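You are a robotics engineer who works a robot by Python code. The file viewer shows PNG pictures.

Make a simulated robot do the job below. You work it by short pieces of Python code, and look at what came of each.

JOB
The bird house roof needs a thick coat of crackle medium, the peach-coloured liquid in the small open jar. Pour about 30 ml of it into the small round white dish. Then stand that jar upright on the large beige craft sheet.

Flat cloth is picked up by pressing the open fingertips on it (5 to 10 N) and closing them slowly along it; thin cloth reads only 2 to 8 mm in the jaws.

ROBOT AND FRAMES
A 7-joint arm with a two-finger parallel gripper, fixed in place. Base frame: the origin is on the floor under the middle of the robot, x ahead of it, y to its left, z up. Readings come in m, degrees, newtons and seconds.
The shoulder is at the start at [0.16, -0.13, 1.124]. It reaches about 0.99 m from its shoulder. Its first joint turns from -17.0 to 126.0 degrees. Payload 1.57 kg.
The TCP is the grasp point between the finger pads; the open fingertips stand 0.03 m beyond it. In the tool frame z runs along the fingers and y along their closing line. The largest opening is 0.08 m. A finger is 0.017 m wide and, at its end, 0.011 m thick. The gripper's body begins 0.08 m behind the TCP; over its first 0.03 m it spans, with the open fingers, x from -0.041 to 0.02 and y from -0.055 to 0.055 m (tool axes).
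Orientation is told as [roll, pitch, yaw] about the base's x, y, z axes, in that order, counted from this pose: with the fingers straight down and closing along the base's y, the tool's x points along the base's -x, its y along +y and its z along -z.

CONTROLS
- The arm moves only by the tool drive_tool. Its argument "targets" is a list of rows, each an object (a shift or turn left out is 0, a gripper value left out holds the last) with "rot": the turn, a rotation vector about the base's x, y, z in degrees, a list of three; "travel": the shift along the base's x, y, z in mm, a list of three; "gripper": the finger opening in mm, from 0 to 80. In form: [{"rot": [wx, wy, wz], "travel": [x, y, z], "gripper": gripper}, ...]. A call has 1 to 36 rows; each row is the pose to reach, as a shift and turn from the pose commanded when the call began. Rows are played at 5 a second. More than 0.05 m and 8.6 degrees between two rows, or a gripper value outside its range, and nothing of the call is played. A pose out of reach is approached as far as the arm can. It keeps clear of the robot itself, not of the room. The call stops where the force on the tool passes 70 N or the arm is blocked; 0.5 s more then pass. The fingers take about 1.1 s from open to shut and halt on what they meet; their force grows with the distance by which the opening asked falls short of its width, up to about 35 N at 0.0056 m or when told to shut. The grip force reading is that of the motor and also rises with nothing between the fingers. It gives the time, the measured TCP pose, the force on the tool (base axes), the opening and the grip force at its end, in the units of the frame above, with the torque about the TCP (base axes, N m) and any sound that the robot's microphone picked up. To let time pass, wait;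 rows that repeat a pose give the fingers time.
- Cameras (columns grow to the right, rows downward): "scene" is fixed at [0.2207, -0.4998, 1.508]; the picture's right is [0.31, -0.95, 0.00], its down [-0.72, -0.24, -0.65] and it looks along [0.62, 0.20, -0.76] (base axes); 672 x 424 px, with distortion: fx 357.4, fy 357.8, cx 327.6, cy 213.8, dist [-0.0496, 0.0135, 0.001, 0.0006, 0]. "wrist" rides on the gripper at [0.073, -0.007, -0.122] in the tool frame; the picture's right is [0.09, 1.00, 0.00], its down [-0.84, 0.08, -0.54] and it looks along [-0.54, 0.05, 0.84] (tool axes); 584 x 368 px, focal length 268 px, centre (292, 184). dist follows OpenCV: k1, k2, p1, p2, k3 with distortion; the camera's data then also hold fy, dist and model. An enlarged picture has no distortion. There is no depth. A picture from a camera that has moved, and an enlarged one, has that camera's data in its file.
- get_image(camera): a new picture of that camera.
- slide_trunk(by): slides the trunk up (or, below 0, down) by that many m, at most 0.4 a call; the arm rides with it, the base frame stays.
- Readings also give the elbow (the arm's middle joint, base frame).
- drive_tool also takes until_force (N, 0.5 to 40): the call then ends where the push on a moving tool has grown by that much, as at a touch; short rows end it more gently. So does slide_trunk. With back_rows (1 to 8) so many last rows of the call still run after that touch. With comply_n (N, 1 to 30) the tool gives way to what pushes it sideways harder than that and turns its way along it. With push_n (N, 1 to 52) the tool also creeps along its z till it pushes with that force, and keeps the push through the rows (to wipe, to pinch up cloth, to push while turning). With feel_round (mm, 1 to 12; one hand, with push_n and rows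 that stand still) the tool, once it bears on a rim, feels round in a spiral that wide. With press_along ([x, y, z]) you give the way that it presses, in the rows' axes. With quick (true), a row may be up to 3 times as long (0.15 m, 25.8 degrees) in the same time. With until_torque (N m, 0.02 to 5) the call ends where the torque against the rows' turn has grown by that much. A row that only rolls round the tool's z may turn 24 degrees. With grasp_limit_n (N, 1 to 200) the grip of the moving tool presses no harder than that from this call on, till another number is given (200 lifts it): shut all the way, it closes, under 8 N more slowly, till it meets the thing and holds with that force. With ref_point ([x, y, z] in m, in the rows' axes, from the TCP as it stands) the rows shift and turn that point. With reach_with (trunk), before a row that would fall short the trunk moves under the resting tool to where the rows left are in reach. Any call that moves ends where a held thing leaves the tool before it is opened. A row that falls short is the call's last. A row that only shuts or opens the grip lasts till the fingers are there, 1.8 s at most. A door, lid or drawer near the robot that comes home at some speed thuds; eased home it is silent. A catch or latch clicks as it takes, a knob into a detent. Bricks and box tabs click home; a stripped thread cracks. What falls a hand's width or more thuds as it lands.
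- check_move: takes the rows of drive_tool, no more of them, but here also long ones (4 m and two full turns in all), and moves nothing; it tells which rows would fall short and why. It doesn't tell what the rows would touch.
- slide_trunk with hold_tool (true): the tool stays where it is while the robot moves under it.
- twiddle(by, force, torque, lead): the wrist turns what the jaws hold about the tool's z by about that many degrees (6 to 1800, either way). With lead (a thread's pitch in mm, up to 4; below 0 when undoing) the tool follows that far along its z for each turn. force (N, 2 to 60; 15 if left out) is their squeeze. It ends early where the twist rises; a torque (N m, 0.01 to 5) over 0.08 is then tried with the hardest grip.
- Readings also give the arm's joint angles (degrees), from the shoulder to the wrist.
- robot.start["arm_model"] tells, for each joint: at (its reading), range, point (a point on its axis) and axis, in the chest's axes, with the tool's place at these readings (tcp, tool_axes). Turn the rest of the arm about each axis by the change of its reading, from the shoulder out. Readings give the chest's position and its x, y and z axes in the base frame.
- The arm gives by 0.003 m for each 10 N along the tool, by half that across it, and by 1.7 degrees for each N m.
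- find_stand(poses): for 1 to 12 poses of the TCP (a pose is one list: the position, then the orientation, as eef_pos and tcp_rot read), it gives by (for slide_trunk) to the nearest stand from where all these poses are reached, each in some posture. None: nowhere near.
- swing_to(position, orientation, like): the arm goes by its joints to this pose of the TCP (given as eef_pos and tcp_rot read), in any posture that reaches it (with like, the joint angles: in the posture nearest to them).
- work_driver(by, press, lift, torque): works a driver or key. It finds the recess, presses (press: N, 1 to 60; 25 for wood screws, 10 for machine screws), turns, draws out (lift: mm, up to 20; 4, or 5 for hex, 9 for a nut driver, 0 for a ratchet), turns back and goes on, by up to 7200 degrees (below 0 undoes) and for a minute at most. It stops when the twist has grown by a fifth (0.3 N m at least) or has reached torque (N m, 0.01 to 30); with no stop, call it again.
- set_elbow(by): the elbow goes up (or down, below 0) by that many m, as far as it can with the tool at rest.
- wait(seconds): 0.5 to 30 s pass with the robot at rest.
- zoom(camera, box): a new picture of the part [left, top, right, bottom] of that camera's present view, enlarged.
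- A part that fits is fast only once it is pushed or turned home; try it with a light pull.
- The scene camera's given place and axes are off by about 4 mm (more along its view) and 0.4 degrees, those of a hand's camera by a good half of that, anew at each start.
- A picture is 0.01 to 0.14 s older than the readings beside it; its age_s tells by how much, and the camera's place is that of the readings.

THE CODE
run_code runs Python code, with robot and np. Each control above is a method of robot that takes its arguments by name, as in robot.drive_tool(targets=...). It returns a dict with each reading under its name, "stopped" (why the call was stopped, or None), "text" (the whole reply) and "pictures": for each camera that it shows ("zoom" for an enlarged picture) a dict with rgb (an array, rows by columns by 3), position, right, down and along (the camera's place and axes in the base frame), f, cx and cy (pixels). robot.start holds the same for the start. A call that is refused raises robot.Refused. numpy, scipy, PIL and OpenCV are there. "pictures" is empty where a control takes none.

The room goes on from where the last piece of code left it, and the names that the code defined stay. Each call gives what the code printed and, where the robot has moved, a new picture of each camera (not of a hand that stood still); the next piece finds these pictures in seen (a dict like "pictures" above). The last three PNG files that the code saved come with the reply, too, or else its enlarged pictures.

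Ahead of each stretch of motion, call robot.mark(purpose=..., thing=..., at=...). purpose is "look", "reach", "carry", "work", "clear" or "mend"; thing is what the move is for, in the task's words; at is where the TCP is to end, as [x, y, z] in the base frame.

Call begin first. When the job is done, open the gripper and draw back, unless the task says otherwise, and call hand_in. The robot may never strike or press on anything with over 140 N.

Request:
begin()

```text
The code runs in /workdir/runs/start0.
time: 0.0
eef_pos: [0.5818, 0.1129, 1.0969]
tcp_rot: [0.0, -0.1, 0.0]
contact_force: [-0.1, 0.4, 0.7]
wrist_torque: [0.04, 0.0, 0.03]
opening: 0.0798
grasp_force: 0.0
joint angles: [-7.7, 20.9, 27.7, 105.3, -11.5, 56.5, 40.3]
elbow: [0.3316, -0.0891, 1.4869]
trunk travel left (down, up): [-0.699, 0.091]
chest position: [0.161, 0.0009, 1.1232]
chest axes: [[1.0, 0.0002, -0.0005], [-0.0002, 1.0, -0.0004], [0.0005, 0.0004, 1.0]]
at 0 s; pictures: scene, wrist
```

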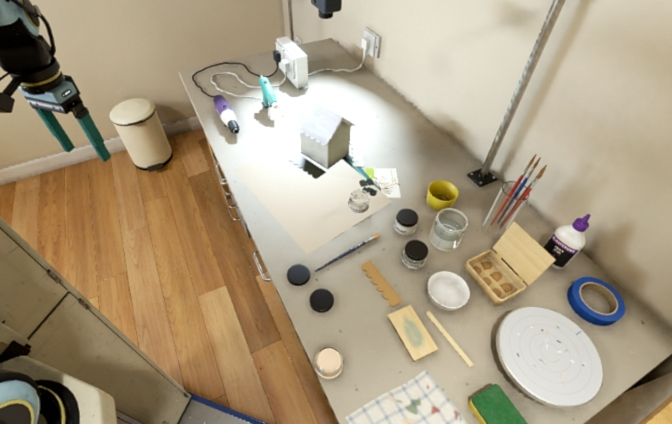

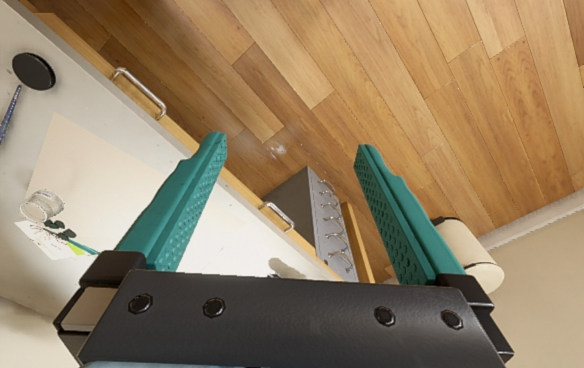

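```python
import json
print({k:(v if k!='pictures' else None) for k,v in robot.start.items()})
from PIL import Image
for c,p in robot.start['pictures'].items():
    print(c,{k:v for k,v in p.items() if k!='rgb'})
Z={}
Z['jar']=robot.zoom(camera='scene',box=[285,325,385,400])['pictures']['zoom']
Z['dish']=robot.zoom(camera='scene',box=[390,230,510,330])['pictures']['zoom']
Z['sheet']=robot.zoom(camera='scene',box=[220,120,420,270])['pictures']['zoom']
for k,p in Z.items():
    print(k,p['rgb'].shape,{a:v for a,v in p.items() if a!='rgb'})
```

```text
{'stopped': None, 'text': 'time: 0.0\neef_pos: [0.5818, 0.1129, 1.0969]\ntcp_rot: [0.0, -0.1, 0.0]\ncontact_force: [-0.1, 0.4, 0.7]\nwrist_torque: [0.04, 0.0, 0.03]\nopening: 0.0798\ngrasp_force: 0.0\njoint angles: [-7.7, 20.9, 27.7, 105.3, -11.5, 56.5, 40.3]\nelbow: [0.3316, -0.0891, 1.4869]\ntrunk travel left (down, up): [-0.699, 0.091]\nchest position: [0.161, 0.0009, 1.1232]\nchest axes: [[1.0, 0.0002, -0.0005], [-0.0002, 1.0, -0.0004], [0.0005, 0.0004, 1.0]]', 'time': 0.0, 'eef_pos': [0.5818, 0.1129, 1.0969], 'tcp_rot': [0.0, -0.1, 0.0], 'contact_force': [-0.1, 0.4, 0.7], 'wrist_torque': [0.04, 0.0, 0.03], 'opening': 0.0798, 'grasp_force': 0.0, 'joint angles': [-7.7, 20.9, 27.7, 105.3, -11.5, 56.5, 40.3], 'elbow': [0.3316, -0.0891, 1.4869], 'trunk travel left (down, up)': [-0.699, 0.091], 'chest position': [0.161, 0.0009, 1.1232], 'chest axes': [[1.0, 0.0002, -0.0005], [-0.0002, 1.0, -0.0004], [0.0005, 0.0004, 1.0]], 'pictures': None, 'arm_model': {'at': [-7.74, 20.94, 27.7, 105.32, -11.52, 56.47, 40.3], 'range': [[-15.0, 124.0], [-18.0, 155.0], [-147.0, 147.0], [2.0, 147.0], [-164.0, 164.0], [-115.0, 115.0], [-172.0, 172.0]], 'point': [[-0.0005, -0.1304, -0.0996], [-0.0005, -0.1304, 0.0004], [0.0422, -0.1247, 0.1133],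 [0.1715, -0.0889, 0.3644], [0.2654, -0.0195, 0.3333], [0.42, 0.1114, 0.1993], [0.4201, 0.1114, 0.1293]], 'axis': [[0.0005, 0.0004, -1.0], [-0.1347, 0.9909, 0.0003], [0.3537, 0.0478, 0.9342], [-0.5495, 0.8188, 0.1662], [0.6366, 0.5392, -0.5514], [-0.6465, 0.7629, -0.0005], [0.0011, 0.0004, -1.0]], 'slides': [False, False, False, False, False, False, False], 'tcp': [0.4202, 0.1115, -0.0257], 'tool_axes': [[-1.0, 0.0003, -0.0011], [0.0003, 1.0, 0.0004], [0.0011, 0.0004, -1.0]]}}
scene {'position': array([ 0.2207, -0.4998,  1.508 ]), 'right': array([ 0.3127, -0.9499,  0.    ]), 'down': array([-0.7214, -0.2375, -0.6505]), 'along': array([ 0.6179,  0.2034, -0.7595]), 'f': 357.4, 'cx': 327.6, 'cy': 213.8, 'fy': 357.8, 'dist': array([-0.0496,  0.0135,  0.001 ,  0.0006,  0.    ]), 'model': 'radial', 'age_s': 0.089}
wrist {'position': array([0.5094, 0.1055, 1.2188]), 'right': array([-0.0911,  0.9959, -0.001 ]), 'down': array([0.8362, 0.0769, 0.5429]), 'along': array([ 0.5408,  0.0487, -0.8398]), 'f': 268.0, 'cx': 292.0, 'cy': 184.0, 'age_s': 0.103}
jar (422, 672, 3) {'position': array([ 0.2207, -0.4998,  1.508 ]), 'right': array([ 0.3127, -0.9499,  0.    ]), 'down': array([-0.7214, -0.2375, -0.6505]), 'along': array([ 0.6179,  0.2034, -0.7595]), 'f': 1967.8, 'cx': 295.0, 'cy': -614.1, 'age_s': 0.089}
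dish (422, 672, 3) {'position': array([ 0.2207, -0.4998,  1.508 ]), 'right': array([ 0.3127, -0.9499,  0.    ]), 'down': array([-0.7214, -0.2375, -0.6505]), 'along': array([ 0.6179,  0.2034, -0.7595]), 'f': 1485.4, 'cx': -178.8, 'cy': -67.2, 'age_s': 0.089}
sheet (422, 672, 3) {'position': array([ 0.2207, -0.4998,  1.508 ]), 'right': array([ 0.3127, -0.9499,  0.    ]), 'down': array([-0.7214, -0.2375, -0.6505]), 'along': array([ 0.6179,  0.2034, -0.7595]), 'f': 999.6, 'cx': 357.7, 'cy': 264.5, 'age_s': 0.089}
at 0 s; pictures: 002_zoom.png, 003_zoom.png, 004_zoom.png
```

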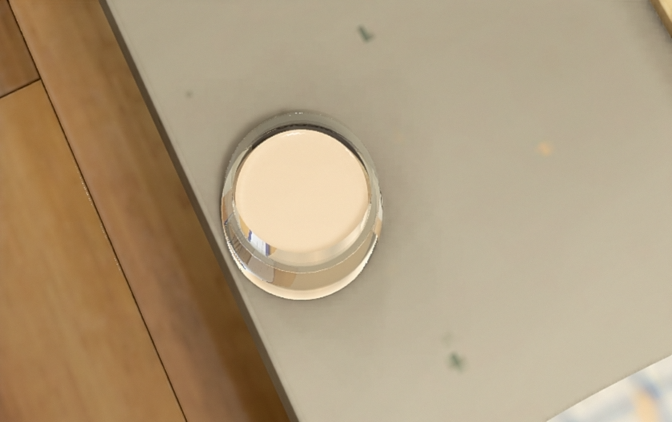

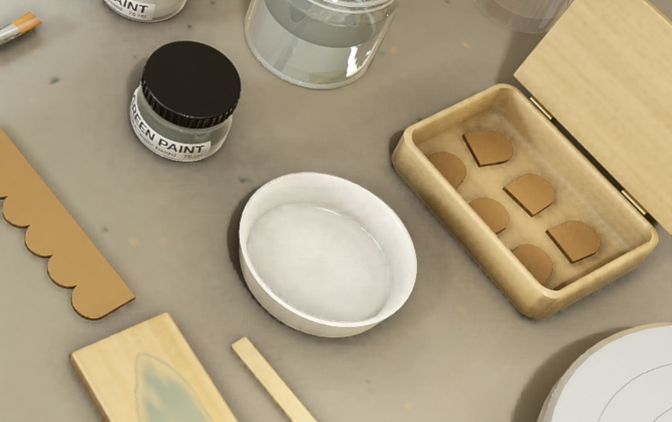

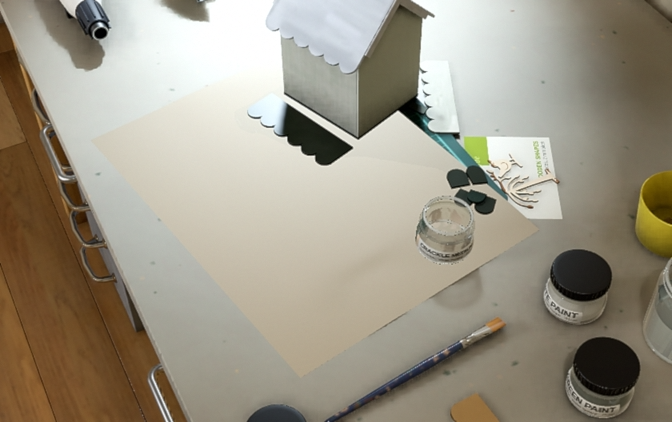

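```python
Z['jar2']=robot.zoom(camera='scene',box=[325,175,405,225])['pictures']['zoom']
Z['w1']=robot.zoom(camera='wrist',box=[0,30,200,156])['pictures']['zoom']
Z['w2']=robot.zoom(camera='wrist',box=[0,170,150,265])['pictures']['zoom']
for k in ['jar2','w1','w2']:
    p=Z[k];print(k,p['rgb'].shape,{a:v for a,v in p.items() if a!='rgb'})
```

```text
jar2 (422, 672, 3) {'position': array([ 0.2207, -0.4998,  1.508 ]), 'right': array([ 0.3127, -0.9499,  0.    ]), 'down': array([-0.7214, -0.2375, -0.6505]), 'along': array([ 0.6179,  0.2034, -0.7595]), 'f': 2996.5, 'cx': 21.5, 'cy': 327.4, 'age_s': 0.089}
w1 (368, 584, 3) {'position': array([0.5094, 0.1055, 1.2188]), 'right': array([-0.0911,  0.9959, -0.001 ]), 'down': array([0.8362, 0.0769, 0.5429]), 'along': array([ 0.5408,  0.0487, -0.8398]), 'f': 782.5, 'cx': 852.6, 'cy': 449.7, 'age_s': 0.103}
w2 (368, 584, 3) {'position': array([0.5094, 0.1055, 1.2188]), 'right': array([-0.0911,  0.9959, -0.001 ]), 'down': array([0.8362, 0.0769, 0.5429]), 'along': array([ 0.5408,  0.0487, -0.8398]), 'f': 1038.1, 'cx': 1131.1, 'cy': 54.2, 'age_s': 0.103}
at 0 s; pictures: 005_zoom.png, 006_zoom.png, 007_zoom.png
```

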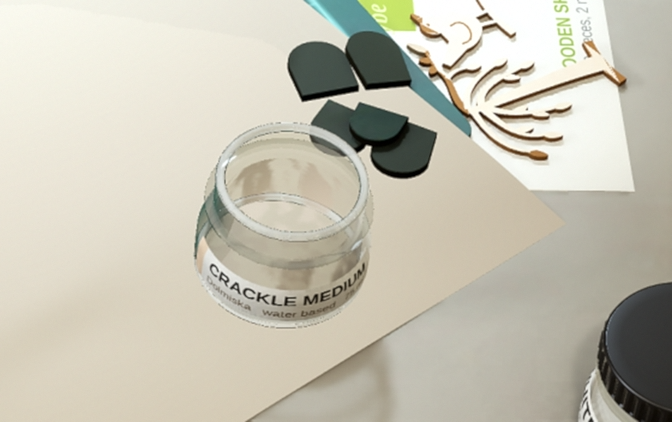

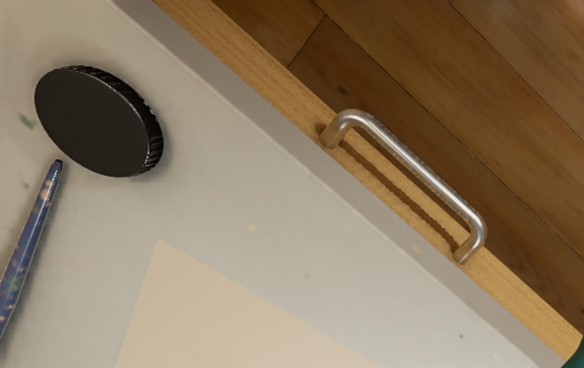

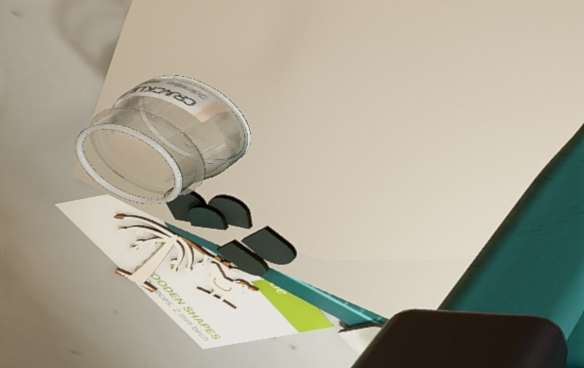

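```python
Z['lids']=robot.zoom(camera='scene',box=[240,230,380,320])['pictures']['zoom']
Z['right']=robot.zoom(camera='scene',box=[300,190,672,424])['pictures']['zoom']
Z['up']=robot.zoom(camera='scene',box=[270,0,672,250])['pictures']['zoom']
for k in ['lids','right','up']:
    p=Z[k];print(k,p['rgb'].shape,{a:v for a,v in p.items() if a in('f','cx','cy')})
```

```text
lids (422, 672, 3) {'f': 1665.7, 'cx': 418.9, 'cy': -75.4}
right (422, 672, 3) {'f': 620.5, 'cx': 49.1, 'cy': 43.3}
up (422, 672, 3) {'f': 574.2, 'cx': 94.3, 'cy': 361.0}
at 0 s; pictures: 008_zoom.png, 009_zoom.png, 010_zoom.png
```

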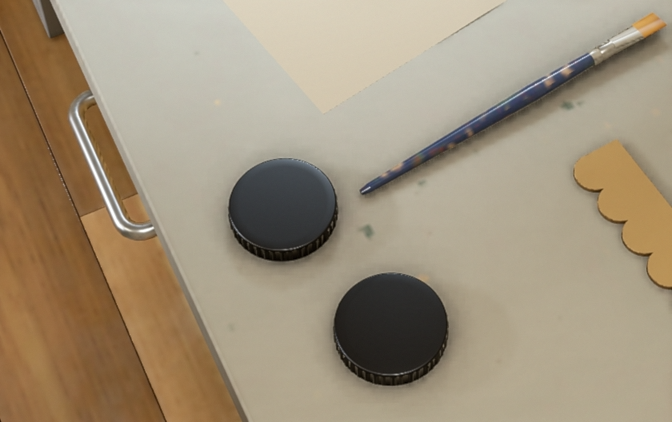

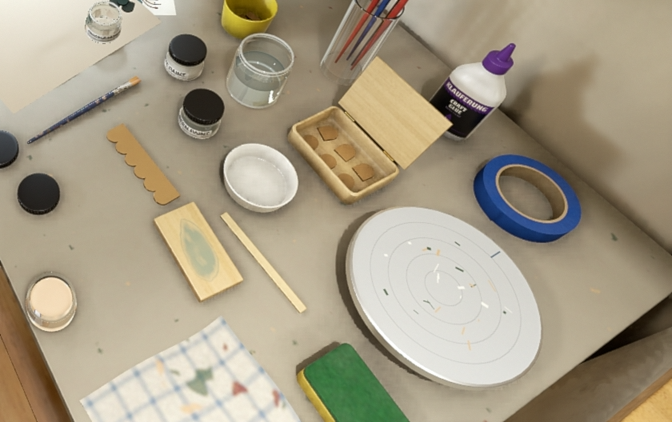

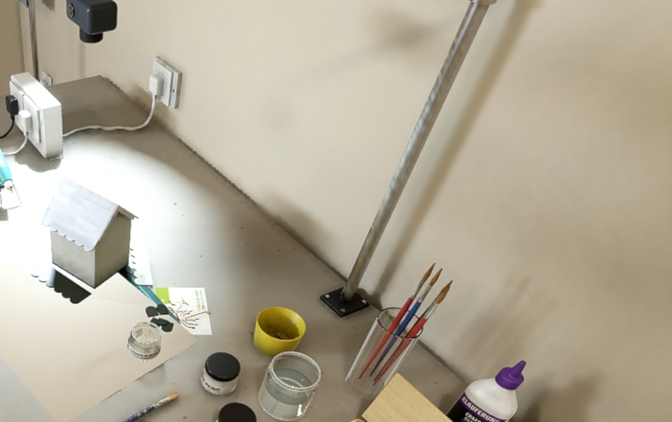

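```python
import cv2
from scipy.spatial.transform import Rotation as Rot
from scipy.optimize import least_squares
def ray(p,u,v):
    if 'dist' in p and p.get('dist') is not None:
        K=np.array([[p['f'],0,p['cx']],[0,p.get('fy',p['f']),p['cy']],[0,0,1]])
        x,y=cv2.undistortPoints(np.array([[[u,v]]],float),K,np.array(p['dist'])).ravel()
    else:
        x=(u-p['cx'])/p['f'];y=(v-p['cy'])/p['f']
    d=x*np.array(p['right'])+y*np.array(p['down'])+np.array(p['along'])
    return np.array(p['position']),d/np.linalg.norm(d)
def proj(p,X):
    X=np.atleast_2d(X)-np.array(p['position'])
    z=X@np.array(p['along']);x=X@np.array(p['right'])/z;y=X@np.array(p['down'])/z
    if 'dist' in p:
        k1,k2,p1,p2,k3=p['dist'];r2=x*x+y*y;s=1+k1*r2+k2*r2**2+k3*r2**3
        x,y=x*s+2*p1*x*y+p2*(r2+2*x*x),y*s+p1*(r2+2*y*y)+2*p2*x*y
    return np.c_[p['cx']+p['f']*x,p['cy']+p.get('fy',p['f'])*y]
def tri(*obs):
    A=np.zeros((3,3));b=np.zeros(3);R=[ray(*o) for o in obs]
    for o,d in R:
        M=np.eye(3)-np.outer(d,d);A+=M;b+=M@o
    X=np.linalg.solve(A,b)
    return X,[np.linalg.norm(np.cross(X-o,d)) for o,d in R]
def onz(p,u,v,z):
    o,d=ray(p,u,v);return o+d*(z-o[2])/d[2]
np.set_printoptions(precision=4,suppress=True,linewidth=150)
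print('sheet corner',tri((Z['lids'],324,113),(Z['w1'],159,238)))
print('orange spot',tri((Z['lids'],217,102),(Z['w1'],252,228)))
print('green spot',tri((Z['lids'],367,231),(Z['w1'],25,122)))
print('brush end',tri((Z['lids'],362,191),(Z['w1'],59,161)))
print('dot',tri((Z['lids'],196,53),(Z['w1'],307,275)))
print('card corner',tri((Z['jar2'],634,191),(Z['w2'],55,204)))
print('lid top',tri((Z['lids'],283,204),(Z['w1'],92,123)))
print('jar2 top',tri((Z['jar2'],293,180),(Z['w2'],129,163)))
```

```text
sheet corner (array([ 0.691 , -0.2923,  0.7581]), [np.float64(0.003035259482901536), np.float64(0.003035259482901402)])
orange spot (array([ 0.6794, -0.2347,  0.7586]), [np.float64(0.003187622035843078), np.float64(0.0031876220358430895)])
green spot (array([ 0.6295, -0.339 ,  0.7595]), [np.float64(0.0035676737325692582), np.float64(0.0035676737325692604)])
brush end (array([ 0.6495, -0.3289,  0.7609]), [np.float64(0.0029159872617483353), np.float64(0.0029159872617486797)])
dot (array([ 0.7062, -0.2107,  0.7584]), [np.float64(0.003160968373236769), np.float64(0.003160968373236597)])
card corner (array([ 0.9606, -0.4791,  0.7587]), [np.float64(0.004415112881080593), np.float64(0.004415112881080748)])
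lid top (array([ 0.625 , -0.2949,  0.7686]), [np.float64(0.0027802892378776265), np.float64(0.002780289237877358)])
jar2 top (array([ 0.8869, -0.3742,  0.8019]), [np.float64(0.0032950442828211923), np.float64(0.0032950442828210695)])
at 0 s; pictures: none, as the robot has not moved
```

```python
zt=0.758
Z['jarb']=robot.zoom(camera='scene',box=[298,343,358,381])['pictures']['zoom']
Z['dishb']=robot.zoom(camera='scene',box=[410,266,486,314])['pictures']['zoom']
Z['jar2b']=robot.zoom(camera='scene',box=[337,186,383,215])['pictures']['zoom']
for k in ['jarb','dishb','jar2b']:
    p=Z[k];print(k,p['rgb'].shape,{a:v for a,v in p.items() if a in('f','cx','cy')})
```

```text
jarb (422, 672, 3) {'f': 3887.8, 'cx': 332.1, 'cy': -1411.2}
dishb (422, 672, 3) {'f': 3083.0, 'cx': -711.5, 'cy': -450.7}
jar2b (422, 672, 3) {'f': 5199.0, 'cx': -135.9, 'cy': 404.8}
at 0 s; pictures: 011_zoom.png, 012_zoom.png, 013_zoom.png
```

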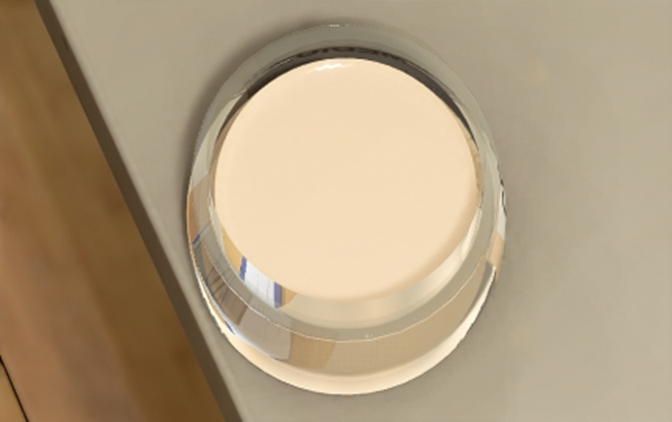

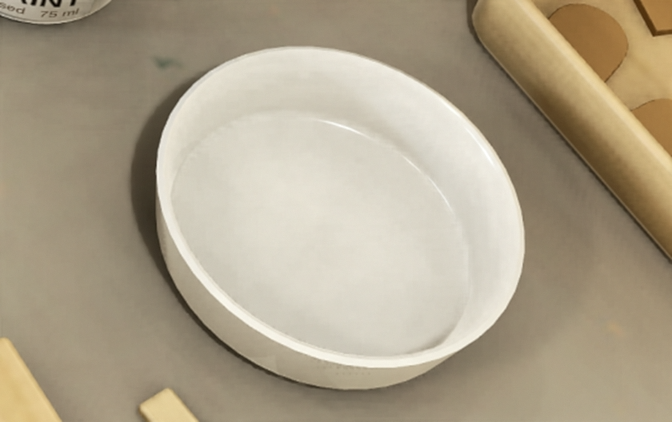

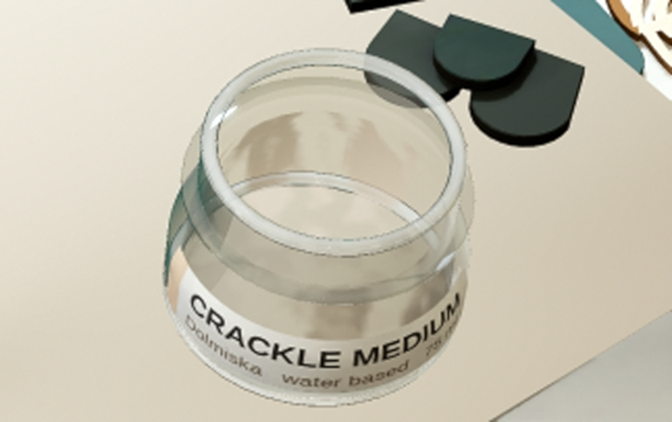

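```python
def fitc(p,pts,z):
    P=np.array([onz(p,u,v,z)[:2] for u,v in pts])
    r=least_squares(lambda a:np.linalg.norm(P-a[:2],axis=1)-a[2],[*P.mean(0),0.03])
    return r.x,np.abs(r.fun).max()
j2rim=[(330,47),(200,140),(466,165),(335,255),(240,218),(430,228),(245,68),(420,82)]
j2base=[(163,290),(180,345),(240,390),(320,406),(400,388),(450,345)]
for z in [0.798,0.802,0.806,0.81]: print('j2 rim',z,fitc(Z['jar2b'],j2rim,z))
for z in [0.758,0.761]:print('j2 base',z,fitc(Z['jar2b'],j2base,z))
jrim=[(340,23),(345,341),(497,190),(195,180),(250,300),(440,305),(240,65),(440,62)]
jbase=[(345,395),(250,360),(440,360),(490,295),(205,300)]
for z in [0.798,0.802,0.806,0.81]: print('j rim',z,fitc(Z['jarb'],jrim,z))
for z in [0.758,0.761]:print('j base',z,fitc(Z['jarb'],jbase,z))
drim=[(300,46),(157,165),(524,240),(385,367),(200,280),(280,341),(470,342),(200,79),(400,70),(480,135)]
dbase=[(370,390),(300,382),(240,352),(190,300),(420,378)]
for z in [0.778,0.782,0.786,0.79]: print('d rim',z,fitc(Z['dishb'],drim,z))
print('d base',fitc(Z['dishb'],dbase,zt))
dfloor=[(285,112),(173,190),(350,130),(420,170),(468,260),(455,325),(215,128)]
print('d floor',fitc(Z['dishb'],dfloor,zt+.003))
S0=robot.start['pictures']['scene']
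print('sheet',[onz(Z['sheet'],*q,zt) for q in [(302,377),(540,230),(93,140)]])
print('edge',[onz(S0,*q,zt) for q in [(180,73),(270,278),(337,422)]])
for n,q,z in [('green paint',(416,250),.81),('paint2',(406,217),.81),('water',(451,220),.84),('box corner',(466,263),.785),('box c2',(497,303),.785),('box lid',(514,222),.85),('box lid2',(555,260),.85),('lid1',(298,274),.768),('lid2',(321,300),.768),('house corner',(327,168),zt),('house top',(343,120),.88),('pole',(483,176),zt),('turntable',(550,355),.78),('wood',(412,332),.765),('sponge',(495,405),.78),('cloth',(425,372),zt),('roofstrip',(315,177),zt),('roofstrip',(293,157),zt)]:
    print(n,onz(S0,*q,z))
```

```text
j2 rim 0.798 (array([ 0.8858, -0.3734,  0.0258]), np.float64(0.0011210205505618465))
j2 rim 0.802 (array([ 0.882 , -0.3741,  0.0256]), np.float64(0.0011147049414529549))
j2 rim 0.806 (array([ 0.8783, -0.3748,  0.0255]), np.float64(0.0011083893320464333))
j2 rim 0.81 (array([ 0.8745, -0.3756,  0.0254]), np.float64(0.001102073722840352))
j2 base 0.758 (array([ 0.885 , -0.3723,  0.0289]), np.float64(0.0002922058544525645))
j2 base 0.761 (array([ 0.8824, -0.3728,  0.0288]), np.float64(0.00029103703102905526))
j rim 0.798 (array([ 0.4452, -0.4284,  0.0272]), np.float64(0.0005371023612201313))
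j rim 0.802 (array([ 0.444 , -0.4288,  0.027 ]), np.float64(0.000534076432511292))
j rim 0.806 (array([ 0.4427, -0.4292,  0.0269]), np.float64(0.0005310505038035006))
j rim 0.81 (array([ 0.4414, -0.4296,  0.0267]), np.float64(0.0005280245750573301))
j base 0.758 (array([ 0.4488, -0.4274,  0.0289]), np.float64(0.00021235111369556636))
j base 0.761 (array([ 0.4479, -0.4277,  0.0288]), np.float64(0.00021150170918397826))
d rim 0.778 (array([ 0.6863, -0.6384,  0.0471]), np.float64(0.0005200584845543796))
d rim 0.782 (array([ 0.6838, -0.6377,  0.0468]), np.float64(0.0005172088491239915))
d rim 0.786 (array([ 0.6812, -0.6369,  0.0466]), np.float64(0.0005143592135234756))
d rim 0.79 (array([ 0.6787, -0.6361,  0.0463]), np.float64(0.0005115095779164511))
d base (array([ 0.684 , -0.6394,  0.0418]), np.float64(0.00013668928921577173))
d floor (array([ 0.6824, -0.6372,  0.0394]), np.float64(0.001285426089162954))
sheet [array([ 0.6884, -0.293 ,  0.758 ]), array([ 0.9328, -0.4608,  0.758 ]), array([0.9115, 0.0358, 0.758 ])]
edge [array([1.3861, 0.5486, 0.758 ]), array([ 0.5952, -0.2309,  0.758 ]), array([ 0.3522, -0.4748,  0.758 ])]
green paint [ 0.7469 -0.5474  0.81  ]
paint2 [ 0.8411 -0.5066  0.81  ]
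water [ 0.8395 -0.6128  0.84  ]
box corner [ 0.7654 -0.67    0.785 ]
box c2 [ 0.6795 -0.7442  0.785 ]
box lid [ 0.8719 -0.7576  0.85  ]
box lid2 [ 0.7861 -0.8448  0.85  ]
lid1 [ 0.6213 -0.2936  0.768 ]
lid2 [ 0.5743 -0.3677  0.768 ]
house corner [ 1.0081 -0.2386  0.758 ]
house top [ 1.0975 -0.2597  0.88  ]
pole [ 1.1252 -0.7041  0.758 ]
turntable [ 0.5955 -0.8536  0.78  ]
wood [ 0.5651 -0.577   0.765 ]
sponge [ 0.4652 -0.7482  0.78  ]
cloth [ 0.4932 -0.6172  0.758 ]
roofstrip [ 0.9584 -0.2167  0.758 ]
roofstrip [ 1.0237 -0.1187  0.758 ]
at 0 s; pictures: none, as the robot has not moved
```

```python
RB=np.diag([-1.,1,-1])
def R_of(rpy): return Rot.from_euler('xyz',rpy,degrees=True).as_matrix()@RB
def rpy_of(R): return Rot.from_matrix(R@RB.T).as_euler('xyz',degrees=True)
def Rtool(phi,al):
    p,a=np.radians([phi,al])
    z=np.array([np.sin(a)*np.cos(p),np.sin(a)*np.sin(p),-np.cos(a)])
    x=np.array([np.cos(a)*np.cos(p),np.cos(a)*np.sin(p),np.sin(a)])
    return np.c_[x,np.cross(z,x),z]
cmdP=np.array(robot.start['eef_pos']);cmdR=R_of(robot.start['tcp_rot'])
def rows_of(poses):
    out=[]
    for q in poses:
        r={'travel':[float(v) for v in (q[0]-cmdP)*1000],'rot':[float(v) for v in Rot.from_matrix(q[1]@cmdR.T).as_rotvec(degrees=True)]}
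        if len(q)>2 and q[2] is not None: r['gripper']=float(q[2])
        out.append(r)
    return out
J=np.array([0.447,-0.428,zt]);D=np.array([0.684,-0.638,zt]);PL=np.array([0.83,-0.235,zt])
for phi in [-85,-100,-115]:
  for al in [50,58]:
    Rg=Rtool(phi,al);g=J+[0,0,0.02]-0.014*Rg[:,2]
    h=np.array([np.cos(np.radians(phi)),np.sin(np.radians(phi)),0])
    Rp=Rtool(-75,al)
    poses=[(g-0.1*Rg[:,2],Rg),(g,Rg),(g+[0,0,0.07],Rg),(D-0.04*h+[0,0,0.08],Rg),(D-0.035*h+[0,0,0.085],Rtool(phi,al-70)),(D-0.04*h+[0,0,0.12],Rg),(PL+[0,0,0.12],Rp),(PL+[0,0,0.028],Rp)]
    print(phi,al,robot.check_move(targets=rows_of(poses))['text'])
```

```text
-85 50 every row is in reach
-85 58 every row is in reach
-100 50 every row is in reach
-100 58 every row is in reach
-115 50 every row is in reach
-115 58 every row is in reach
at 0 s; pictures: scene, wrist
```

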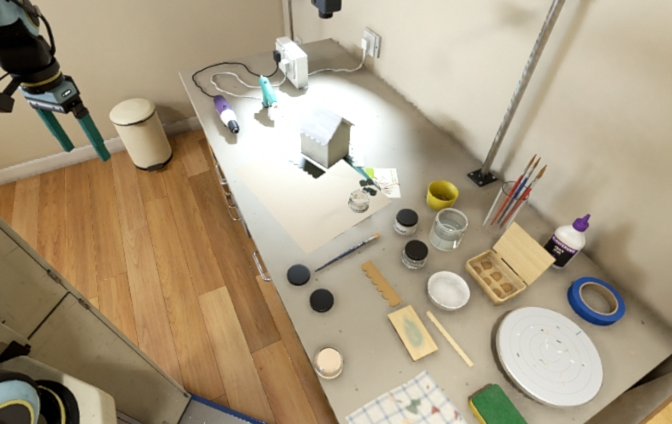

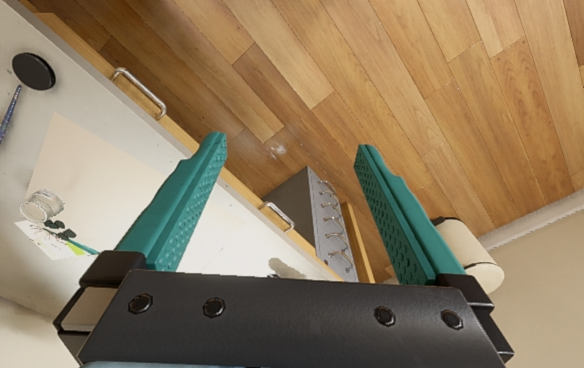

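```python
AM=robot.start['arm_model'];CH=np.array(robot.start['chest position'])
lo,hi=np.array(AM['range']).T
def fk(q,ch=CH):
    R=np.eye(3);t=np.zeros(3);pts=[]
    for i in range(7):
        p=np.array(AM['point'][i]);a=np.array(AM['axis'][i])
        pts.append(R@p+t+ch)
        Ri=Rot.from_rotvec(a*np.radians(q[i]-AM['at'][i])).as_matrix()
        t=R@(p-Ri@p)+t;R=R@Ri
    return R@np.array(AM['tcp'])+t+ch,R@np.array(AM['tool_axes']).T,np.array(pts)
def ik(P,R,q0):
    def f(q):
        p,r,_=fk(q)
        return np.r_[(p-P)*1000,Rot.from_matrix(r@R.T).as_rotvec(degrees=True)*3,(q-q0)*0.03]
    s=least_squares(f,np.clip(q0,lo+.01,hi-.01),bounds=(lo,hi));return s.x,np.linalg.norm(s.fun[:6])
def slerp(Ra,Rb,s): return Rot.from_rotvec(Rot.from_matrix(Rb@Ra.T).as_rotvec()*s).as_matrix()@Ra
for phi in [-90,-105]:
    al=52
    Rg=Rtool(phi,al);g=J+[0,0,0.02]-0.014*Rg[:,2]
    h=np.array([np.cos(np.radians(phi)),np.sin(np.radians(phi)),0])
    Rp=Rtool(-75,al)
    poses=[(g-0.1*Rg[:,2],Rg),(g,Rg),(g+[0,0,0.07],Rg),(D-0.04*h+[0,0,0.08],Rg),(D-0.035*h+[0,0,0.085],Rtool(phi,al-65)),(D-0.04*h+[0,0,0.12],Rg),(PL+[0,0,0.12],Rp),(PL+[0,0,0.028],Rp)]
    q=np.array(robot.start['joint angles']);P0,R0=cmdP,cmdR
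    for P1,R1 in poses:
        for s in np.linspace(0,1,9)[1:]:
            q,e=ik(P0+(P1-P0)*s,slerp(R0,R1,s),q)
        P0,R0=P1,R1
        pts=fk(q)[2]
        print(phi,q.round(0),round(e,2),'elbow',pts[3].round(2),'wrist',pts[5].round(2),proj(S0,[pts[5],P1]).round(0).tolist())
```

```text
-90 [   7.   52.    1.  143. -107.   56.   17.] 0.02 elbow [ 0.5  -0.17  1.34] wrist [ 0.45 -0.16  0.99] [[181.0, 270.0], [284.0, 334.0]]
-90 [  16.   62.   -5.  135. -122.   56.   21.] 0.0 elbow [ 0.52 -0.24  1.28] wrist [ 0.45 -0.24  0.93] [[229.0, 300.0], [324.0, 358.0]]
-90 [  15.   50.   -6.  141. -118.   52.   15.] 0.0 elbow [ 0.48 -0.22  1.35] wrist [ 0.45 -0.24  1.  ] [[220.0, 280.0], [323.0, 345.0]]
-90 [ 25.  65.  -6.  84. -87.  40. -41.] 0.01 elbow [ 0.5  -0.3   1.26] wrist [ 0.68 -0.42  0.98] [[363.0, 210.0], [437.0, 271.0]]
-90 [  57.   81.   43.   39.  -34.   77. -124.] 0.02 elbow [ 0.4  -0.45  1.16] wrist [ 0.68 -0.65  1.06] [[501.0, 209.0], [440.0, 271.0]]
-90 [ 31.  60.   3.  86. -90.  45. -45.] 0.01 elbow [ 0.48 -0.32  1.29] wrist [ 0.68 -0.42  1.02] [[364.0, 196.0], [441.0, 261.0]]
-90 [  3.  64.  15.  79. -81.  65. -45.] 0.0 elbow [ 0.54 -0.14  1.27] wrist [ 0.78 -0.06  1.02] [[223.0, 130.0], [304.0, 177.0]]
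-90 [  1.  74.  13.  73. -84.  62. -40.] 0.0 elbow [ 0.56 -0.13  1.2 ] wrist [ 0.78 -0.06  0.92] [[231.0, 161.0], [305.0, 202.0]]
-105 [  8.  51.   1. 132. -84.  53.   4.] 0.01 elbow [ 0.5  -0.17  1.35] wrist [ 0.52 -0.17  0.99] [[206.0, 240.0], [290.0, 323.0]]
-105 [  15.   61.   -5.  128. -100.   49.   12.] 0.0 elbow [ 0.52 -0.23  1.28] wrist [ 0.5  -0.25  0.93] [[245.0, 278.0], [324.0, 357.0]]
-105 [ 14.  50.  -5. 133. -95.  48.   4.] 0.0 elbow [ 0.48 -0.22  1.35] wrist [ 0.5  -0.25  1.  ] [[237.0, 258.0], [324.0, 344.0]]
-105 [ 28.  70.   1.  70. -72.  55. -50.] 0.01 elbow [ 0.51 -0.31  1.22] wrist [ 0.74 -0.43  0.98] [[373.0, 192.0], [438.0, 268.0]]
-105 [  58.   81.   42.   41.  -32.   73. -109.] 0.02 elbow [ 0.4  -0.46  1.16] wrist [ 0.68 -0.65  1.06] [[501.0, 211.0], [441.0, 267.0]]
-105 [ 30.  66.   5.  72. -73.  58. -52.] 0.01 elbow [ 0.49 -0.32  1.25] wrist [ 0.74 -0.43  1.02] [[375.0, 177.0], [443.0, 257.0]]
-105 [  2.  64.  13.  79. -80.  63. -45.] 0.0 elbow [ 0.54 -0.13  1.27] wrist [ 0.78 -0.06  1.02] [[223.0, 130.0], [304.0, 177.0]]
-105 [  0.  74.  11.  73. -83.  61. -40.] 0.0 elbow [ 0.56 -0.12  1.2 ] wrist [ 0.78 -0.06  0.92] [[231.0, 161.0], [305.0, 202.0]]
at 0 s; pictures: none, as the robot has not moved
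```

```python
def ease(t): return 0.5-0.5*np.cos(np.pi*np.clip(t,0,1))
last=None
def go(poses,show=True,**kw):
    global cmdP,cmdR,last
    r=robot.drive_tool(targets=rows_of(poses),**kw)
    last=r
    if r['stopped'] is None: cmdP,cmdR=np.array(poses[-1][0]),np.array(poses[-1][1])
    else:
        print('STOPPED',r['stopped']);cmdP,cmdR=np.array(r['eef_pos']),R_of(r['tcp_rot'])
    if show: print(r['text'])
    print('err mm',(np.array(r['eef_pos'])-cmdP)*1000,'deg',Rot.from_matrix(R_of(r['tcp_rot'])@cmdR.T).as_rotvec(degrees=True))
    return r
PHI,AL=-100,52
Rg=Rtool(PHI,AL);g=J+[0,0,0.021]-0.015*Rg[:,2]
pre=g-0.085*Rg[:,2]
P0,R0=cmdP.copy(),cmdR.copy();c=pre-0.12*Rg[:,2]
N=20
poses=[]
for i in range(1,N+1):
    s=ease(i/N)
    poses.append(((1-s)**2*P0+2*s*(1-s)*(0.5*c+0.25*(P0+pre))+s*s*pre,slerp(R0,Rg,s),80))
print(max(np.linalg.norm(a[0]-b[0]) for a,b in zip(poses,poses[1:])))
print(robot.check_move(targets=rows_of(poses))['text'])
robot.mark(purpose='reach',thing='small open jar of crackle medium',at=[float(v) for v in g])
r=go(poses)
```

```text
0.04416734776484507
every row is in reach
time: 4.5
eef_pos: [0.4606, -0.3521, 0.8392]
tcp_rot: [-0.3, 52.1, 79.7]
contact_force: [-0.4, -0.6, 0.4]
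wrist_torque: [-0.01, -0.01, 0.03]
opening: 0.0798
grasp_force: 0.1
joint angles: [7.1, 52.6, -1.3, 135.2, -94.2, 51.2, 10.2]
elbow: [0.5029, -0.1715, 1.3379]
joints allow a turn about the tool's z of: [160.0, -180.0]
trunk travel left (down, up): [-0.699, 0.091]
chest position: [0.1611, 0.0005, 1.1237]
chest axes: [[1.0, 0.0, -0.0006], [0.0, 1.0, -0.0001], [0.0006, 0.0001, 1.0]]
err mm [-0.0837 -1.7039 -1.3661] deg [-0.1309 -0.164  -0.0634]
at 4 s; pictures: scene, wrist
```

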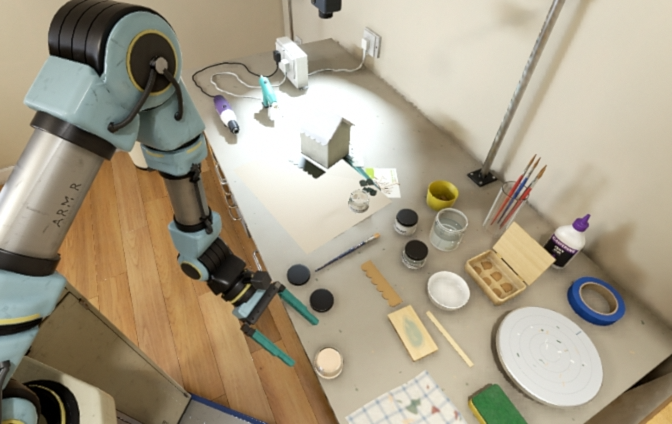

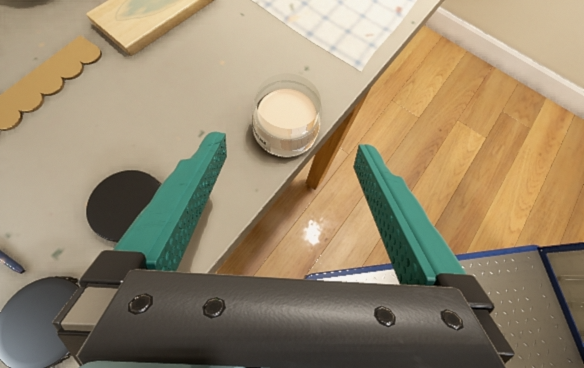

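```python
W1=seen['wrist'];S1=seen['scene']
Z['wj']=robot.zoom(camera='wrist',box=[210,66,366,164])['pictures']['zoom']
Z['wt']=robot.zoom(camera='wrist',box=[80,0,400,200])['pictures']['zoom']
Z['st']=robot.zoom(camera='scene',box=[260,280,460,406])['pictures']['zoom']
for k in ['wj','wt','st']:
    p=Z[k];print(k,p['rgb'].shape,{a:v for a,v in p.items() if a!='rgb'})
```

```text
wj (368, 584, 3) {'position': array([ 0.4765, -0.3041,  0.9725]), 'right': array([-0.9907,  0.1171,  0.07  ]), 'down': array([ 0.0881,  0.9411, -0.3266]), 'along': array([-0.1041, -0.3174, -0.9425]), 'f': 1003.2, 'cx': 307.0, 'cy': 442.3, 'age_s': 0.111}
wt (368, 584, 3) {'position': array([ 0.4765, -0.3041,  0.9725]), 'right': array([-0.9907,  0.1171,  0.07  ]), 'down': array([ 0.0881,  0.9411, -0.3266]), 'along': array([-0.1041, -0.3174, -0.9425]), 'f': 489.1, 'cx': 386.9, 'cy': 335.8, 'age_s': 0.111}
st (422, 672, 3) {'position': array([ 0.2207, -0.4998,  1.508 ]), 'right': array([ 0.3127, -0.9499,  0.    ]), 'down': array([-0.7214, -0.2375, -0.6505]), 'along': array([ 0.6179,  0.2034, -0.7595]), 'f': 1170.0, 'cx': 227.7, 'cy': -216.9, 'age_s': 0.097}
at 4 s; pictures: 024_zoom.png, 025_zoom.png, 026_zoom.png
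```

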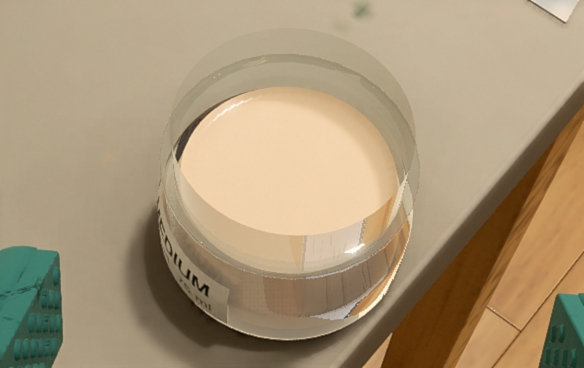

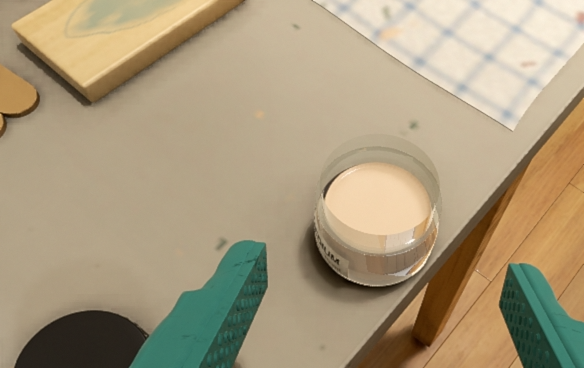

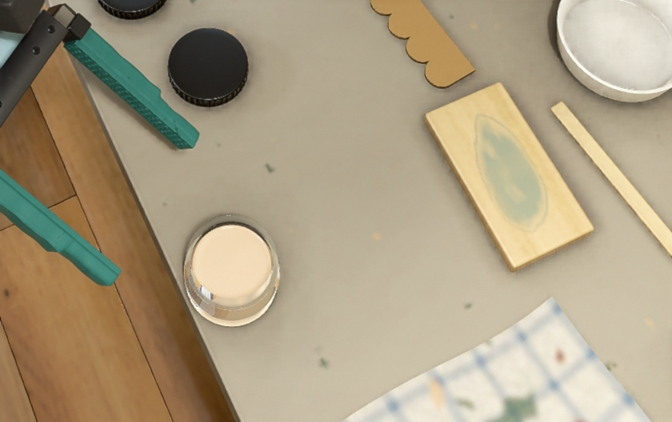

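```python
for n,a,b in [('green1',(269,168),(221,243)),('orange',(376,237),(260,115)),('green2',(323,363),(413,125)),('green3',(468,306),(296,27))]:
    print(n,tri((Z['st'],*a),(Z['wt'],*b)),onz(Z['st'],*a,zt),onz(Z['wt'],*b,zt))
def mosaic(cam,box,scale=6,name=None):
    # stitch sharp enlargements to one undistorted picture
    l,t,r_,b=box
    W,H=(584,368) if cam=='wrist' else (672,424)
    w,h=W/scale,H/scale
    nx=int(np.ceil((r_-l)/(w*0.9)));ny=int(np.ceil((b-t)/(h*0.9)))
    xs=np.linspace(l,r_-w,nx) if nx>1 else [(l+r_-w)/2]
    ys=np.linspace(t,b-h,ny) if ny>1 else [(t+b-h)/2]
    f0,cx0,cy0=(268,292,184) if cam=='wrist' else (357.4,327.6,213.8)
    f=f0*scale;cx=(cx0-l)*scale;cy=(cy0-t)*scale
    size=(int((r_-l)*scale),int((b-t)*scale))
    acc=np.zeros((size[1],size[0],3));wt=np.zeros((size[1],size[0]))
    for x in xs:
        for y in ys:
            p=robot.zoom(camera=cam,box=[int(max(0,round(x))),int(max(0,round(y))),int(min(W,round(x+w))),int(min(H,round(y+h)))])['pictures']['zoom']
            k=f/p['f'];M=np.array([[k,0,cx-k*p['cx']],[0,k,cy-k*p['cy']]])
            m=np.zeros(p['rgb'].shape[:2],np.float32);m[2:-2,2:-2]=1
            m=cv2.warpAffine(m,M,size)
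            acc+=cv2.warpAffine(p['rgb'].astype(np.float32),M,size,flags=cv2.INTER_CUBIC,borderMode=cv2.BORDER_REPLICATE)*m[...,None];wt+=m
    out={k:p[k] for k in('position','right','down','along')};out.update(f=f,cx=cx,cy=cy,rgb=np.clip(acc/np.maximum(wt,1e-6)[...,None],0,255).astype(np.uint8))
    if name: Image.fromarray(out['rgb']).save(name)
    return out
def up(p,k,name=None):
    o=dict(p);o['rgb']=cv2.resize(p['rgb'],None,fx=k,fy=k,interpolation=cv2.INTER_CUBIC);o['f']=p['f']*k;o['cx']=(p['cx']+.5)*k-.5;o['cy']=(p['cy']+.5)*k-.5
    if name: Image.fromarray(o['rgb']).save(name)
    return o
MJ=up(mosaic('wrist',[244,68,330,162]),1.6,'mj.png');print(MJ['rgb'].shape)
```

```text
green1 (array([ 0.5248, -0.4297,  0.7587]), [np.float64(0.002569813450483587), np.float64(0.0025698134504834103)]) [ 0.5224 -0.4291  0.758 ] [ 0.5276 -0.4312  0.758 ]
orange (array([ 0.5038, -0.5072,  0.7571]), [np.float64(0.0027569286668804147), np.float64(0.002756928666880422)]) [ 0.5006 -0.5066  0.758 ] [ 0.5064 -0.5079  0.758 ]
green2 (array([ 0.4216, -0.4954,  0.7573]), [np.float64(0.0028915502557416333), np.float64(0.002891550255741758)]) [ 0.4188 -0.494   0.758 ] [ 0.4241 -0.4968  0.758 ]
green3 (array([ 0.4809, -0.5706,  0.7571]), [np.float64(0.0028825605342063854), np.float64(0.0028825605342064574)]) [ 0.4776 -0.5697  0.758 ] [ 0.4835 -0.5713  0.758 ]
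(902, 826, 3)
at 4 s; pictures: mj.png
```

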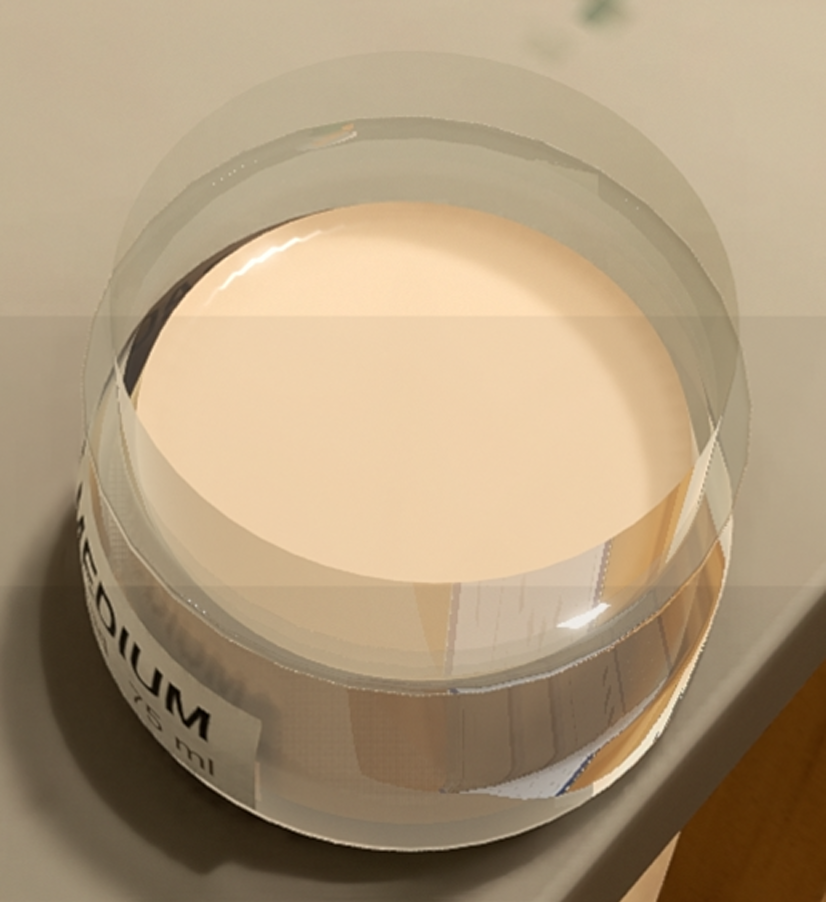

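```python
rim=[(410,50),(112,300),(740,320),(430,583),(135,410),(250,530),(600,545),(700,455),(200,130),(620,118),(300,68)]
sh=[(410,116),(81,390),(751,420),(440,694),(200,615),(620,655),(725,540),(110,280),(200,178),(640,195),(100,490)]
base=[(410,851),(260,817),(590,797),(500,838),(160,742),(660,735)]
liq=[(400,201),(137,400),(165,325),(230,252),(320,211),(520,222),(620,288),(680,380),(694,450)]
for n,pts,zs in [('rim',rim,[.796,.8,.804,.808]),('sh',sh,[.784,.788,.792,.796]),('base',base,[.758,.76,.762]),('liq',liq,[.776,.78,.784,.788])]:
    for z in zs: print(n,z,fitc(MJ,pts,z))
srim=[(340,23),(345,301),(240,65),(440,62),(270,283),(430,272),(230,240),(470,215)]
ssh=[(345,341),(250,313),(440,305),(505,200),(189,200)]
sliq=[(340,58),(215,185),(250,95),(430,90),(477,185)]
for n,pts,zs in [('srim',srim,[.796,.8,.804,.808]),('ssh',ssh,[.788,.792]),('sliq',sliq,[.776,.78,.784,.788])]:
    for z in zs: print(n,z,fitc(Z['jarb'],pts,z))
```

```text
rim 0.796 (array([ 0.4515, -0.433 ,  0.0256]), np.float64(0.00039578163874948516))
rim 0.8 (array([ 0.4521, -0.4301,  0.025 ]), np.float64(0.00038681208320611934))
rim 0.804 (array([ 0.4526, -0.4271,  0.0245]), np.float64(0.00037784252767507007))
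rim 0.808 (array([ 0.4532, -0.4242,  0.0239]), np.float64(0.000368872972150467))
sh 0.784 (array([ 0.4513, -0.4329,  0.0291]), np.float64(0.0006723252710634127))
sh 0.788 (array([ 0.4519, -0.4302,  0.0284]), np.float64(0.0006580584220730046))
sh 0.792 (array([ 0.4524, -0.4275,  0.0278]), np.float64(0.0006437915730232065))
sh 0.796 (array([ 0.4529, -0.4247,  0.0272]), np.float64(0.000629524723943304))
base 0.758 (array([ 0.4519, -0.4315,  0.0295]), np.float64(0.00012343018428062624))
base 0.76 (array([ 0.4522, -0.4303,  0.0292]), np.float64(0.00012227932007709275))
base 0.762 (array([ 0.4524, -0.4291,  0.0289]), np.float64(0.00012112845589706128))
liq 0.776 (array([ 0.4513, -0.4345,  0.0249]), np.float64(0.00012598532657686484))
liq 0.78 (array([ 0.4518, -0.4318,  0.0244]), np.float64(0.00012342073976563325))
liq 0.784 (array([ 0.4523, -0.4292,  0.0239]), np.float64(0.00012085615296278038))
liq 0.788 (array([ 0.4528, -0.4265,  0.0234]), np.float64(0.0001182915661481071))
srim 0.796 (array([ 0.4488, -0.4267,  0.0247]), np.float64(0.00034078097743366065))
srim 0.8 (array([ 0.4475, -0.4271,  0.0245]), np.float64(0.00033886647769436687))
srim 0.804 (array([ 0.4462, -0.4275,  0.0244]), np.float64(0.00033695197802640145))
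srim 0.808 (array([ 0.445 , -0.4279,  0.0242]), np.float64(0.00033503747831563346))
ssh 0.788 (array([ 0.449 , -0.4271,  0.0288]), np.float64(0.0005832402129492542))
ssh 0.792 (array([ 0.4478, -0.4275,  0.0287]), np.float64(0.0005799999896433684))
sliq 0.776 (array([ 0.4502, -0.4268,  0.0241]), np.float64(0.0004263160605632761))
sliq 0.78 (array([ 0.4489, -0.4272,  0.024 ]), np.float64(0.0004239864647554159))
sliq 0.784 (array([ 0.4477, -0.4276,  0.0238]), np.float64(0.0004216568689477569))
sliq 0.788 (array([ 0.4464, -0.428 ,  0.0237]), np.float64(0.00041932727314795623))
at 4 s; pictures: none, as the robot has not moved
```

```python
rd=robot.get_image(camera='wrist');print(rd['text'])
Pm=np.array(last['eef_pos']);Rm=R_of(last['tcp_rot'])
print('cam in tool',Rm.T@(W1['position']-Pm))
tips=np.array([[sx*0.0085,sy*yy,0.03] for sy in(-1,1) for yy in (0.04,0.051) for sx in(-1,1)])
def draw(p,Xs,name,k=1,cols=[(255,0,0),(0,0,255),(0,160,0),(255,0,255),(0,200,200)]):
    p=up(p,k) if k!=1 else p
    im=p['rgb'].copy()
    for X,cc in zip(Xs,cols*4):
        for u,v in proj(p,X): cv2.circle(im,(int(round(u*8)),int(round(v*8))),10,cc,-1,cv2.LINE_AA,3)
    Image.fromarray(im).save(name)
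zf=robot.zoom(camera='wrist',box=[190,90,400,222])['pictures']['zoom']
draw(zf,[tips@Rm.T+Pm],'a.png',2)
zs=robot.zoom(camera='scene',box=[240,295,370,377])['pictures']['zoom']
draw(zs,[tips@Rm.T+Pm],'b.png',1.5)
```

```text
taken
cam in tool [ 0.0744 -0.0077 -0.1214]
at 4 s; pictures: a.png, b.png
```

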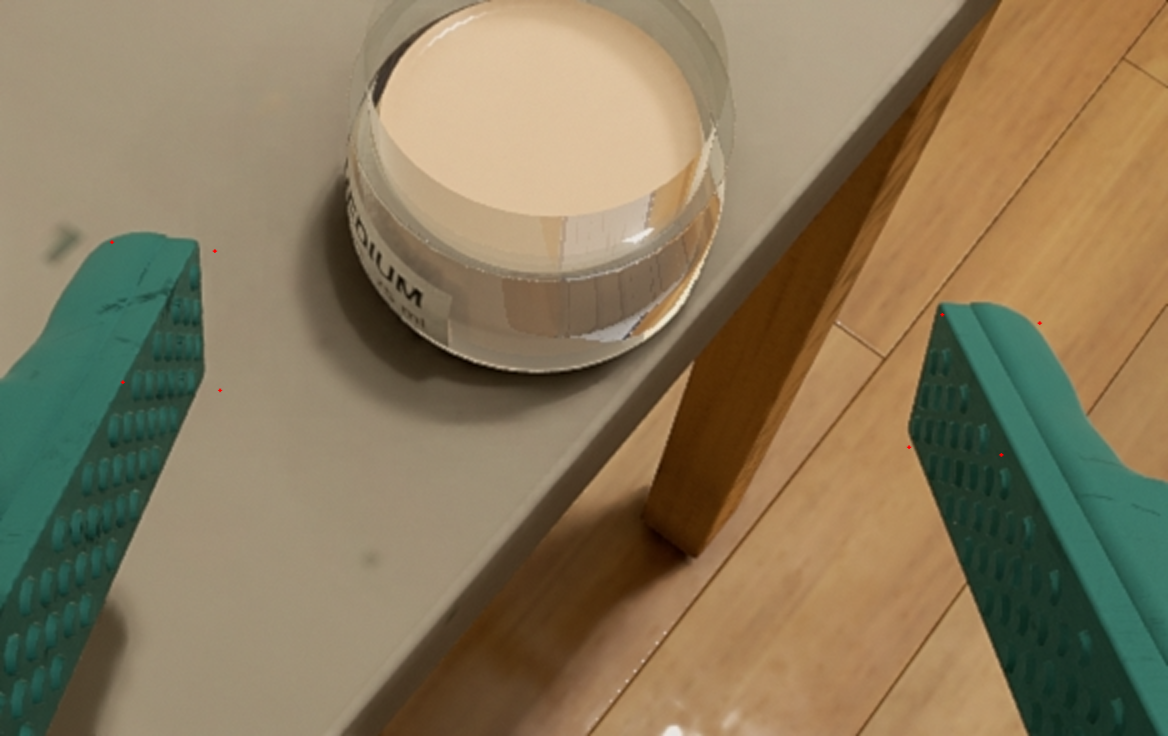

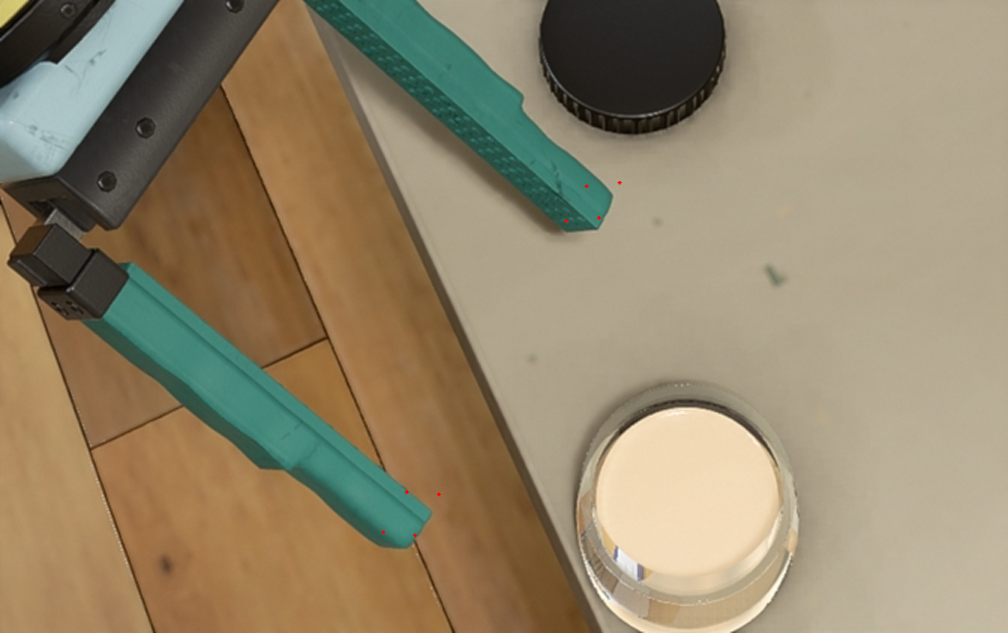

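```python
J=np.array([0.4513,-0.4275,zt])
g=J+[0,0,0.0215]-0.015*Rg[:,2]
off=np.array([0,0.0015,0.0005])
P0=cmdP.copy()
poses=[(P0+(g+off-P0)*ease(i/8),Rg,80) for i in range(1,9)]
robot.mark(purpose='reach',thing='small open jar of crackle medium',at=[float(v) for v in g])
r=go(poses)
```

```text
time: 6.9
eef_pos: [0.4523, -0.4144, 0.7907]
tcp_rot: [-0.3, 52.1, 79.7]
contact_force: [-0.6, 0.7, -0.1]
wrist_torque: [0.01, 0.02, 0.01]
opening: 0.0798
grasp_force: 0.1
joint angles: [12.9, 60.9, -5.9, 130.3, -106.2, 49.1, 15.7]
elbow: [0.5181, -0.2159, 1.2867]
joints allow a turn about the tool's z of: [190.0, -200.0]
trunk travel left (down, up): [-0.699, 0.091]
chest position: [0.1613, -0.0006, 1.1246]
chest axes: [[1.0, 0.0, -0.0005], [0.0, 1.0, 0.0], [0.0005, 0.0, 1.0]]
err mm [-1.0525 -0.0406  1.4651] deg [-0.1309 -0.164  -0.0634]
at 7 s; pictures: scene, wrist
```

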